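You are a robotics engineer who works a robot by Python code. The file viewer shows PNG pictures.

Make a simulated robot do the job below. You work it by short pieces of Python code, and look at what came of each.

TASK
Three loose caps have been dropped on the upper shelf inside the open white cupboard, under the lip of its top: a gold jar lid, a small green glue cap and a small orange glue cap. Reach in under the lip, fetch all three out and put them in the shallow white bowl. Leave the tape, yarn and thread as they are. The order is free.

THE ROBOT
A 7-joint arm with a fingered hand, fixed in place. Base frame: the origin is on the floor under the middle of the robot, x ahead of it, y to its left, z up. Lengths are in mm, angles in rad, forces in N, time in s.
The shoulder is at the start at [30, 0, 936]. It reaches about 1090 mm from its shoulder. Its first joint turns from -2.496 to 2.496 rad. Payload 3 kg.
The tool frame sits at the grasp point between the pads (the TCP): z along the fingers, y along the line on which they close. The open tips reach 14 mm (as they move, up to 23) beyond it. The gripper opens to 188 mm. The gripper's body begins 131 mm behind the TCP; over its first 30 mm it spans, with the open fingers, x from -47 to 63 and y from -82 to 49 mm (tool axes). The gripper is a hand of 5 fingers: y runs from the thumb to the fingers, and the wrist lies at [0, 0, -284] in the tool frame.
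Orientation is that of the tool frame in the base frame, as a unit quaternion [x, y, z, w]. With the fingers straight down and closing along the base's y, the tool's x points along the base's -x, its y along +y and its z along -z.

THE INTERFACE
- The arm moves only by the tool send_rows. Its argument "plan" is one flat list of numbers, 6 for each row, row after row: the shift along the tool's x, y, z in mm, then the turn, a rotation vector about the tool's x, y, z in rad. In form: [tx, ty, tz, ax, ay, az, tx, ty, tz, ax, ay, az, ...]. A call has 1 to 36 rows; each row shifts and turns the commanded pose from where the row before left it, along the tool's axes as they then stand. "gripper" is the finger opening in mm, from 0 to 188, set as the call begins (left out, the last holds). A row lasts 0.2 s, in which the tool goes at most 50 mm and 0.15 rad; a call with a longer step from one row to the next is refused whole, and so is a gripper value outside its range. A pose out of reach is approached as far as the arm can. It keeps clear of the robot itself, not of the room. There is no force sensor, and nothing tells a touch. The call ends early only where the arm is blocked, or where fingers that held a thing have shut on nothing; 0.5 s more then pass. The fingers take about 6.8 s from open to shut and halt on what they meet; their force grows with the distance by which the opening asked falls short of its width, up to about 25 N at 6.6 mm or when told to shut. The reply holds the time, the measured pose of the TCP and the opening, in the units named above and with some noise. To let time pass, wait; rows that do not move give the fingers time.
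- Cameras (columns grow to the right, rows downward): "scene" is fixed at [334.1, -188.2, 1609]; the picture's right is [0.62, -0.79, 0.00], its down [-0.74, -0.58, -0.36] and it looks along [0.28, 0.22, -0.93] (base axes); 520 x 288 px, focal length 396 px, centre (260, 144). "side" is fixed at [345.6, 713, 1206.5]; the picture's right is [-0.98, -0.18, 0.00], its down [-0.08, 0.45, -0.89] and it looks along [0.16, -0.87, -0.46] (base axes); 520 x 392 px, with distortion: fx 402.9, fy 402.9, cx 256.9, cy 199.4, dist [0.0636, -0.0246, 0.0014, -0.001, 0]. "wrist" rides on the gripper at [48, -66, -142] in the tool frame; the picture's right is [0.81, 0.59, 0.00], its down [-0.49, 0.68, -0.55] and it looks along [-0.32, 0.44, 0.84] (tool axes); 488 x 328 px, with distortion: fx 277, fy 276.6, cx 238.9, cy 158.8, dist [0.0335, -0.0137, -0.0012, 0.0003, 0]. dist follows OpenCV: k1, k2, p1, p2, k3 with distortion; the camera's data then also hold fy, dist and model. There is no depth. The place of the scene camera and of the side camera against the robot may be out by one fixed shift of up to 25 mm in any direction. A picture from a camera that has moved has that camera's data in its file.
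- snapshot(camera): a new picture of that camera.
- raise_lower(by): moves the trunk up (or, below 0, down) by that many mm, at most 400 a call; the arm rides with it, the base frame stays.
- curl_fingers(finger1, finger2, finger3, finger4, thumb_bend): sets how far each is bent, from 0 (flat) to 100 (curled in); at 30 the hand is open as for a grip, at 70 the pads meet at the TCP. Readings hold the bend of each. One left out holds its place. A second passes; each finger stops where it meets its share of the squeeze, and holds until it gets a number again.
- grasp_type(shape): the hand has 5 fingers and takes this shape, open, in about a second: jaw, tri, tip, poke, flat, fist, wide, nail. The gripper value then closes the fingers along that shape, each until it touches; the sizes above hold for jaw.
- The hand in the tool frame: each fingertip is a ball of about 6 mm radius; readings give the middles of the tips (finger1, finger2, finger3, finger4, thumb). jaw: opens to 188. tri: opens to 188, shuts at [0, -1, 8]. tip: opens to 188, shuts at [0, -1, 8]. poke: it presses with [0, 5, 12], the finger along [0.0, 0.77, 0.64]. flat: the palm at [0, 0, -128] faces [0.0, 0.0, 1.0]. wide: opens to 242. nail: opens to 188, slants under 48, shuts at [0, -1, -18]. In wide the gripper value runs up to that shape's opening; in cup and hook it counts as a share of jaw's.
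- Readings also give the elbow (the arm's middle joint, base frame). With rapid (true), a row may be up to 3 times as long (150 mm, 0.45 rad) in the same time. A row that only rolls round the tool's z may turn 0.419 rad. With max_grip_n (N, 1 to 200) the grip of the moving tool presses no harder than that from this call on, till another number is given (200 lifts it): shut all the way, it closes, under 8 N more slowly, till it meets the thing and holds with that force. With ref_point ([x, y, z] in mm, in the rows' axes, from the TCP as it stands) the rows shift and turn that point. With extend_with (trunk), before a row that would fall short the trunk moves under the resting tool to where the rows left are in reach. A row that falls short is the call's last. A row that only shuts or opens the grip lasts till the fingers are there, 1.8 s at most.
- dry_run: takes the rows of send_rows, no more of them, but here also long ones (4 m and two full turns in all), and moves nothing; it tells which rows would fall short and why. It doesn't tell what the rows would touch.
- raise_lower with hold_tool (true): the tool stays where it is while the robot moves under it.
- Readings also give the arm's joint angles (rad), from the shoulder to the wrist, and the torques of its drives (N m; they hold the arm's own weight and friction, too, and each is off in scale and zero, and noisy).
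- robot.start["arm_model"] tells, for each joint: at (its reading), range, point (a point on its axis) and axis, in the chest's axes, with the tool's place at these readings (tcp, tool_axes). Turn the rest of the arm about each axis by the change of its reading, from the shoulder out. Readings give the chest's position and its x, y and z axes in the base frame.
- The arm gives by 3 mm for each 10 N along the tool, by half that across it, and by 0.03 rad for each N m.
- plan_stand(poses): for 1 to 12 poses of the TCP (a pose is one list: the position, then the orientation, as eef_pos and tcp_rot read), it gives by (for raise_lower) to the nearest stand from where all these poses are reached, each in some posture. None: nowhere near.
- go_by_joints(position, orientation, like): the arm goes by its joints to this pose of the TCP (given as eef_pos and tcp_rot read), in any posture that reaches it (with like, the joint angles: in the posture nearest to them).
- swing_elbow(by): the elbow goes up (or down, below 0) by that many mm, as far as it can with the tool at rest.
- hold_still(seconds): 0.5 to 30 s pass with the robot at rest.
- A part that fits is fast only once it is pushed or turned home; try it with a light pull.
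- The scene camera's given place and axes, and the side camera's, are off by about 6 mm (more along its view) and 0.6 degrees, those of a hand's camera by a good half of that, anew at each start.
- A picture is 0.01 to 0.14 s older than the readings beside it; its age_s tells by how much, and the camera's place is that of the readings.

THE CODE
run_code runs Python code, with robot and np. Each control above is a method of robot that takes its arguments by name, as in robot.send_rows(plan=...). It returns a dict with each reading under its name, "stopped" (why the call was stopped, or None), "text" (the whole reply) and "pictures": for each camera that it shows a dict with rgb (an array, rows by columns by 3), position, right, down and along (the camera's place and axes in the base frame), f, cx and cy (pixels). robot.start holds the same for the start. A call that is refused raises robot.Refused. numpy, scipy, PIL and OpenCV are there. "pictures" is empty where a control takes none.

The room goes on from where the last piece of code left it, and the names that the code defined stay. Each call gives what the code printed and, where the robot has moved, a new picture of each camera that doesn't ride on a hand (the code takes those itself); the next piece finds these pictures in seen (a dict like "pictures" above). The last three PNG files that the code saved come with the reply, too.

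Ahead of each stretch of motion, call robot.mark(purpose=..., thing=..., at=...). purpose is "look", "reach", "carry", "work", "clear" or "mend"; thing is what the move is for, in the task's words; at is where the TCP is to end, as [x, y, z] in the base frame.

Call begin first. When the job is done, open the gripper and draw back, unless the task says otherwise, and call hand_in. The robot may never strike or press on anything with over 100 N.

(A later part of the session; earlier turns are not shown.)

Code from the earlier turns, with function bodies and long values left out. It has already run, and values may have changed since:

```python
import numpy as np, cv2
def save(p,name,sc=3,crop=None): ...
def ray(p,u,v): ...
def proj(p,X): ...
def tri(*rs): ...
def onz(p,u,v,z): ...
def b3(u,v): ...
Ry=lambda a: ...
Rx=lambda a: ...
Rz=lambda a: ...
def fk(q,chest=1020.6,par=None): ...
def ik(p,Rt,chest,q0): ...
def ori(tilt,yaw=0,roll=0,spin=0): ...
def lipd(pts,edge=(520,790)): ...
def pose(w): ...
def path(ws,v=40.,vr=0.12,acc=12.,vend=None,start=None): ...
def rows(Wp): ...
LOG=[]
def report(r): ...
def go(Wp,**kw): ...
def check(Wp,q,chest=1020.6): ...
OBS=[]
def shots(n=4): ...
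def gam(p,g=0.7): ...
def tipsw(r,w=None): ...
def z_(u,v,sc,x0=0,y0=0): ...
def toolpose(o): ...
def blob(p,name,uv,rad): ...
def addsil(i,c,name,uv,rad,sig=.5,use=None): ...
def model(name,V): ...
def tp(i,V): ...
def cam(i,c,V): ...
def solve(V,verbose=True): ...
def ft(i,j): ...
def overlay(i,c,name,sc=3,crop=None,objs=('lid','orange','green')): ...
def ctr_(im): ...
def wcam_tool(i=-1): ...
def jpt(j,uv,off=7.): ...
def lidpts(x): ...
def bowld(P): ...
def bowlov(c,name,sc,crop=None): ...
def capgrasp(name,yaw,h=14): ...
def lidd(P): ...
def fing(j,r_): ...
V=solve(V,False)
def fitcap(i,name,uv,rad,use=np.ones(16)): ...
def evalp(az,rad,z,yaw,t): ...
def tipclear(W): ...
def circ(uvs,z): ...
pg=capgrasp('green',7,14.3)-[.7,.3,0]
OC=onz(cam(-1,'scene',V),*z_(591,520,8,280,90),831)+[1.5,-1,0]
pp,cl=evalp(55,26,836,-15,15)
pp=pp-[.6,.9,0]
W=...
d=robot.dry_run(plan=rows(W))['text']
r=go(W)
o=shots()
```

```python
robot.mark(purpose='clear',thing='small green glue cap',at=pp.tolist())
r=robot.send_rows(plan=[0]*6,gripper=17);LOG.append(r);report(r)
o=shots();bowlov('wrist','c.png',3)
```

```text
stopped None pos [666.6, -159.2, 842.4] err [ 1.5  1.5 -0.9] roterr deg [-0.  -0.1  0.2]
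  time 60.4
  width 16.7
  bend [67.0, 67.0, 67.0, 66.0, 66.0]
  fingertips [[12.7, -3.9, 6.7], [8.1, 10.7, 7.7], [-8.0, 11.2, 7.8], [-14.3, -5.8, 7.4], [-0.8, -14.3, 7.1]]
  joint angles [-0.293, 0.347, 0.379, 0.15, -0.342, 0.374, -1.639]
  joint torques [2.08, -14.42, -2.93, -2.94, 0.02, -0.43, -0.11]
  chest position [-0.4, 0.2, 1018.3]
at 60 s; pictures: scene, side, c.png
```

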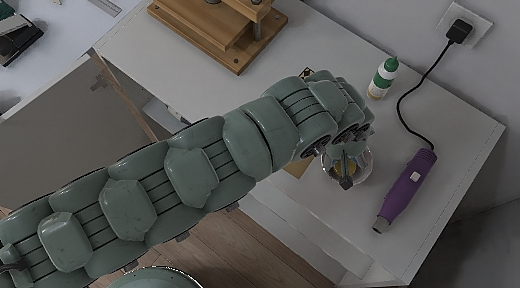

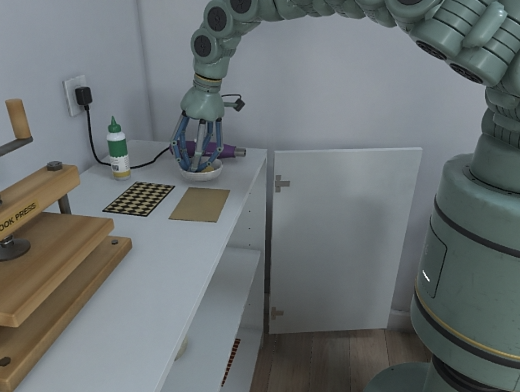

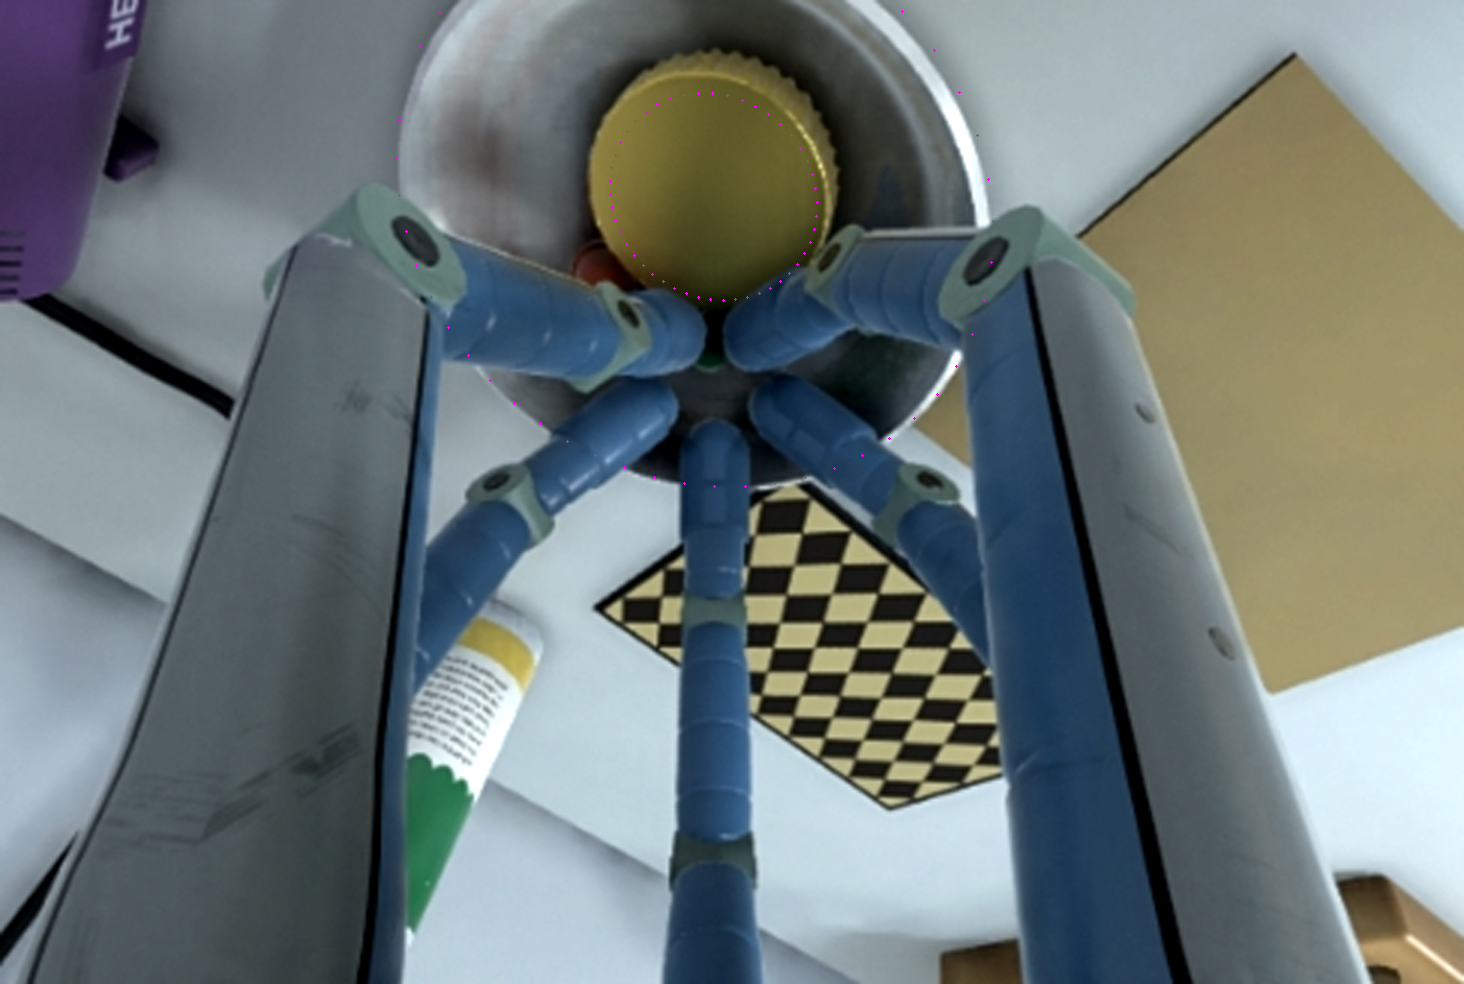

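```python
W=path([(pp[0]-2,pp[1],865,15,-15),(648,-148,910,14,-14),(520,-10,990,6,-2)],v=28,acc=9,vend=5)
k=int(np.argmax(W[:,2]>872));print(len(W),k,robot.dry_run(plan=rows(W))['text'])
robot.mark(purpose='clear',thing='shallow white bowl',at=[520,-10,990])
r=go(W[:k+1])
r=go(W[k:],gripper=188)
o=shots();save(o['scene'],'a.png',8,(280,90,420,230));save(o['side'],'b.png')
d=np.concatenate([np.abs(o[c]['rgb'].astype(int)-OBS[0][c]['rgb']) for c in('scene','side')],0)
save(np.clip(d*4,0,255).astype(np.uint8),'c.png',2)
```

```text
16 3 every row is in reach
fingertips at the last pose, as now bent (base frame): [[508.0, -13.0, 981.0], [514.0, 1.0, 980.0], [530.0, 1.0, 982.0], [535.0, -15.0, 983.0], [521.0, -24.0, 982.0]]
stopped None pos [659.6, -156.9, 880.7] err [ 0.1  1.6 -1.3] roterr deg [-0.2 -0.3 -0. ]
  time 61.5
  width 16.7
  bend [67.0, 67.0, 67.0, 66.0, 66.0]
  fingertips [[14.0, -3.9, 7.0], [7.7, 11.9, 8.0], [-8.2, 12.1, 8.2], [-14.3, -5.8, 7.4], [-0.8, -14.3, 7.1]]
  joint angles [-0.284, 0.319, 0.367, 0.152, -0.386, 0.396, -1.613]
  joint torques [2.48, -15.75, -3.6, -2.54, 0.08, -0.49, -0.14]
  chest position [-0.2, 0.2, 1018.3]
stopped None pos [519.9, -9.2, 989.0] err [-0.1  0.8 -1. ] roterr deg [ 0.  -0.3 -0.3]
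  time 64.4
  width 187.6
  bend [30.0, 30.0, 30.0, 30.0, 30.0]
  fingertips [[96.4, -30.8, 8.4], [59.4, 80.9, 8.4], [-59.0, 81.1, 6.6], [-96.2, -30.5, 8.3], [-0.5, -100.5, 7.1]]
  joint angles [-0.295, 0.14, 0.243, 0.309, -0.464, 0.449, -1.388]
  joint torques [1.51, -11.75, -2.82, -2.25, 0.08, -0.22, -0.15]
  chest position [-0.4, 0.2, 1018.3]
at 64 s; pictures: scene, side, a.png, b.png, c.png
```

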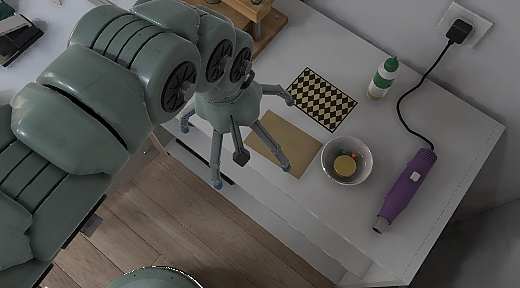

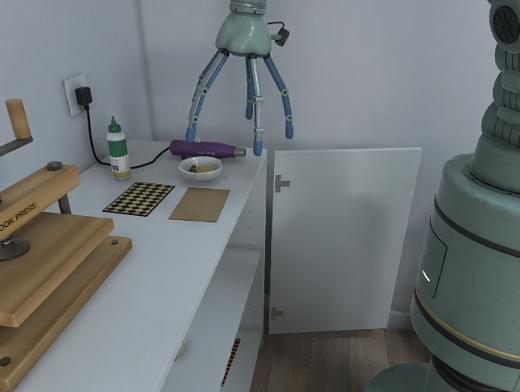

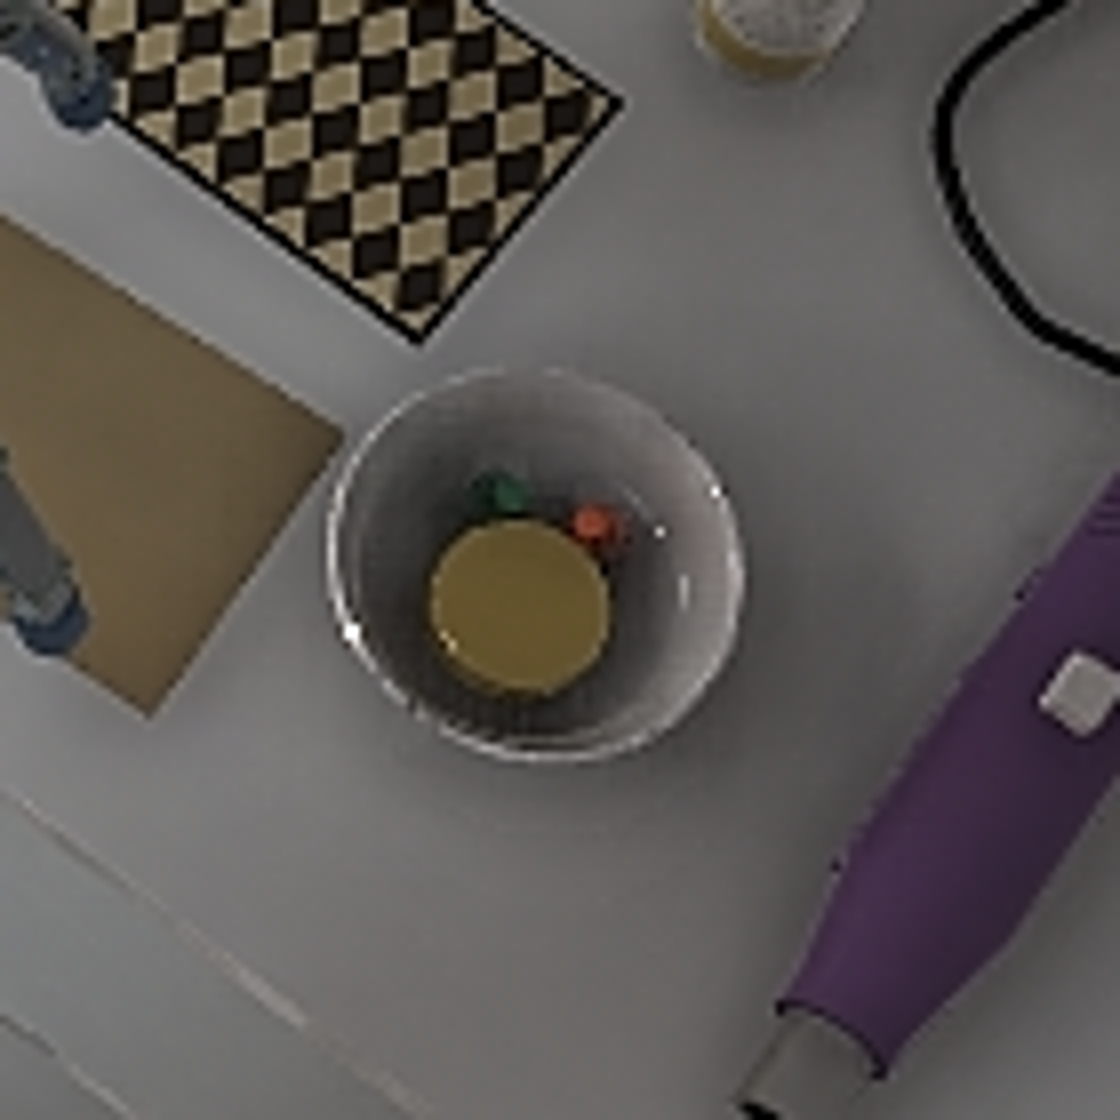

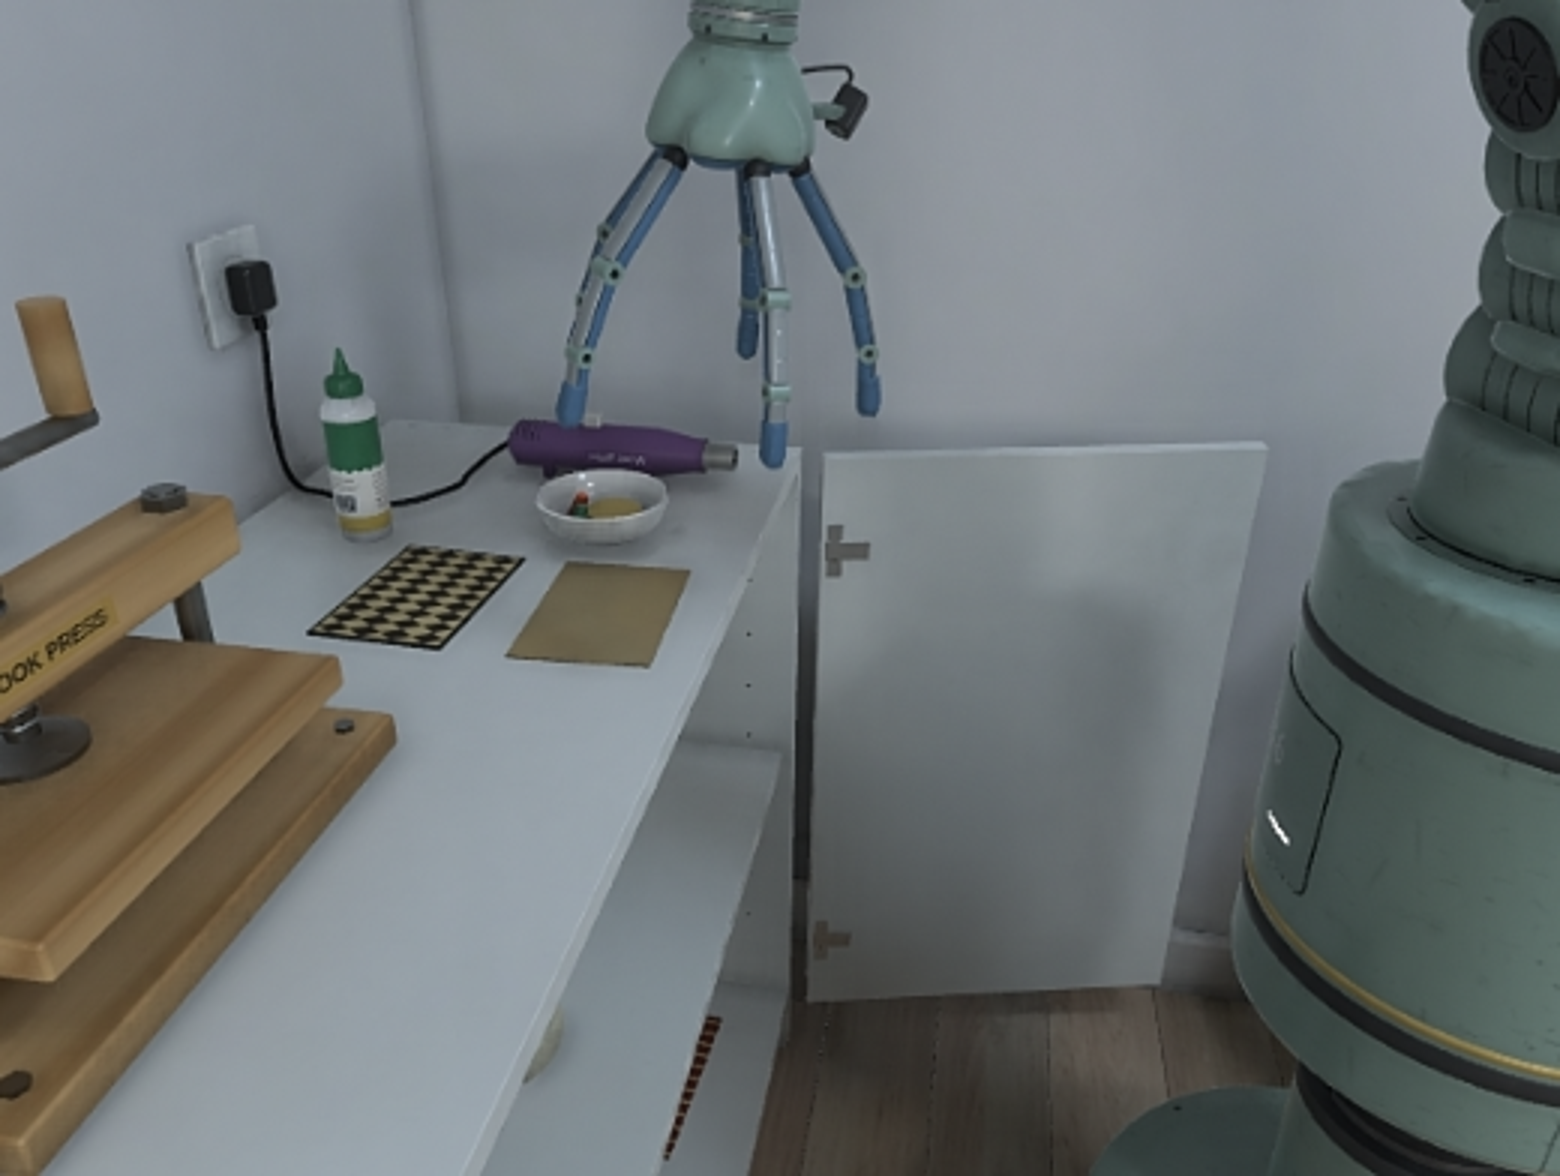

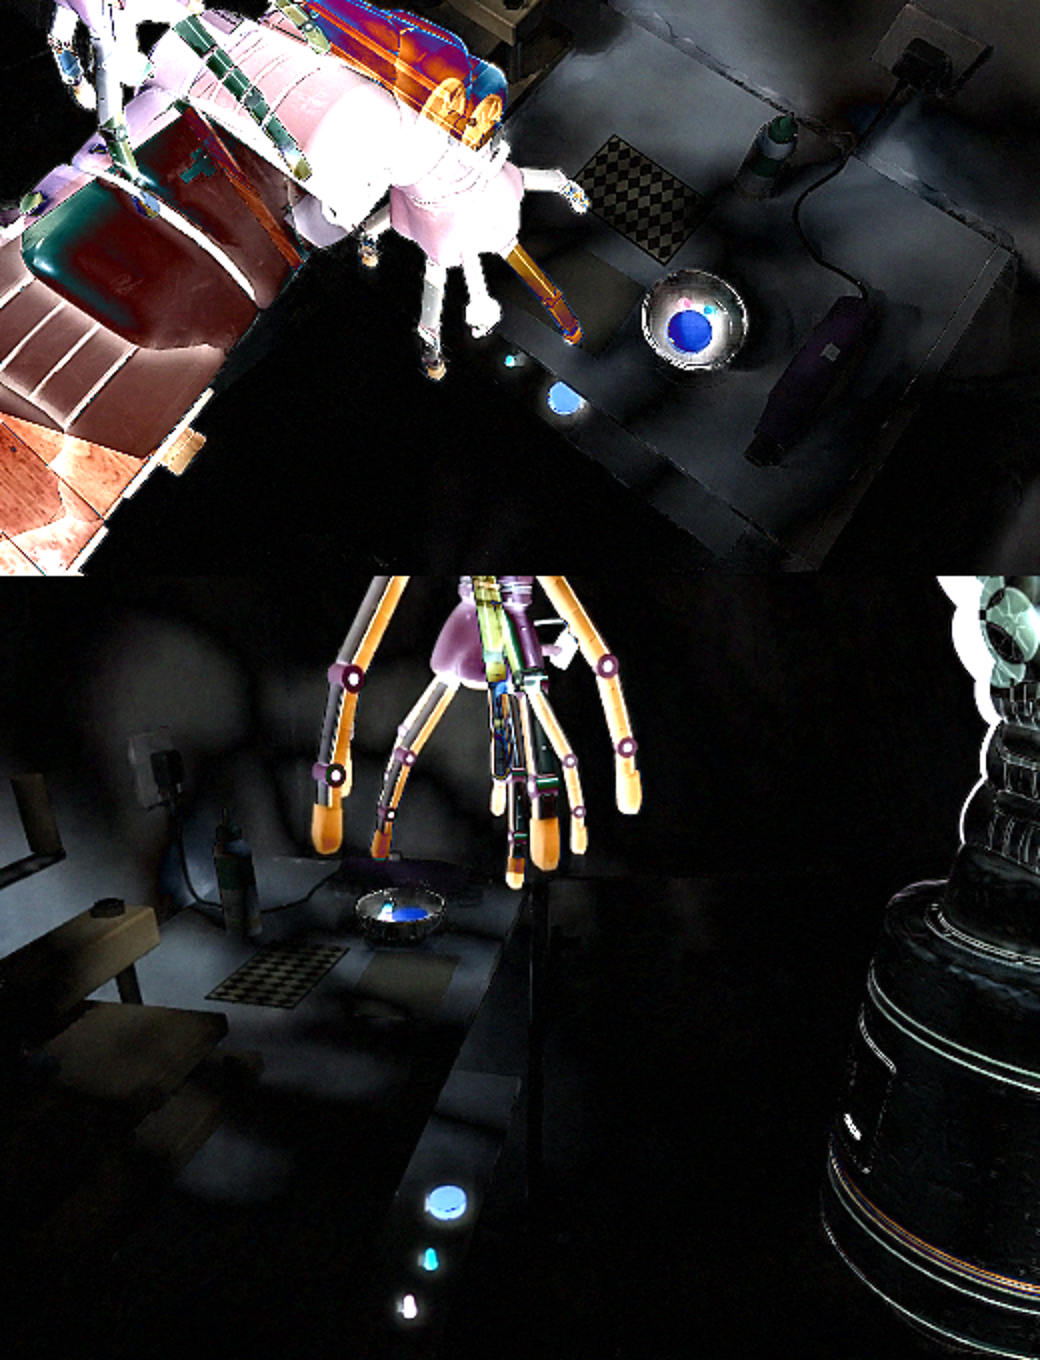

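Request:
hand_in()

```text
Handed in.
```

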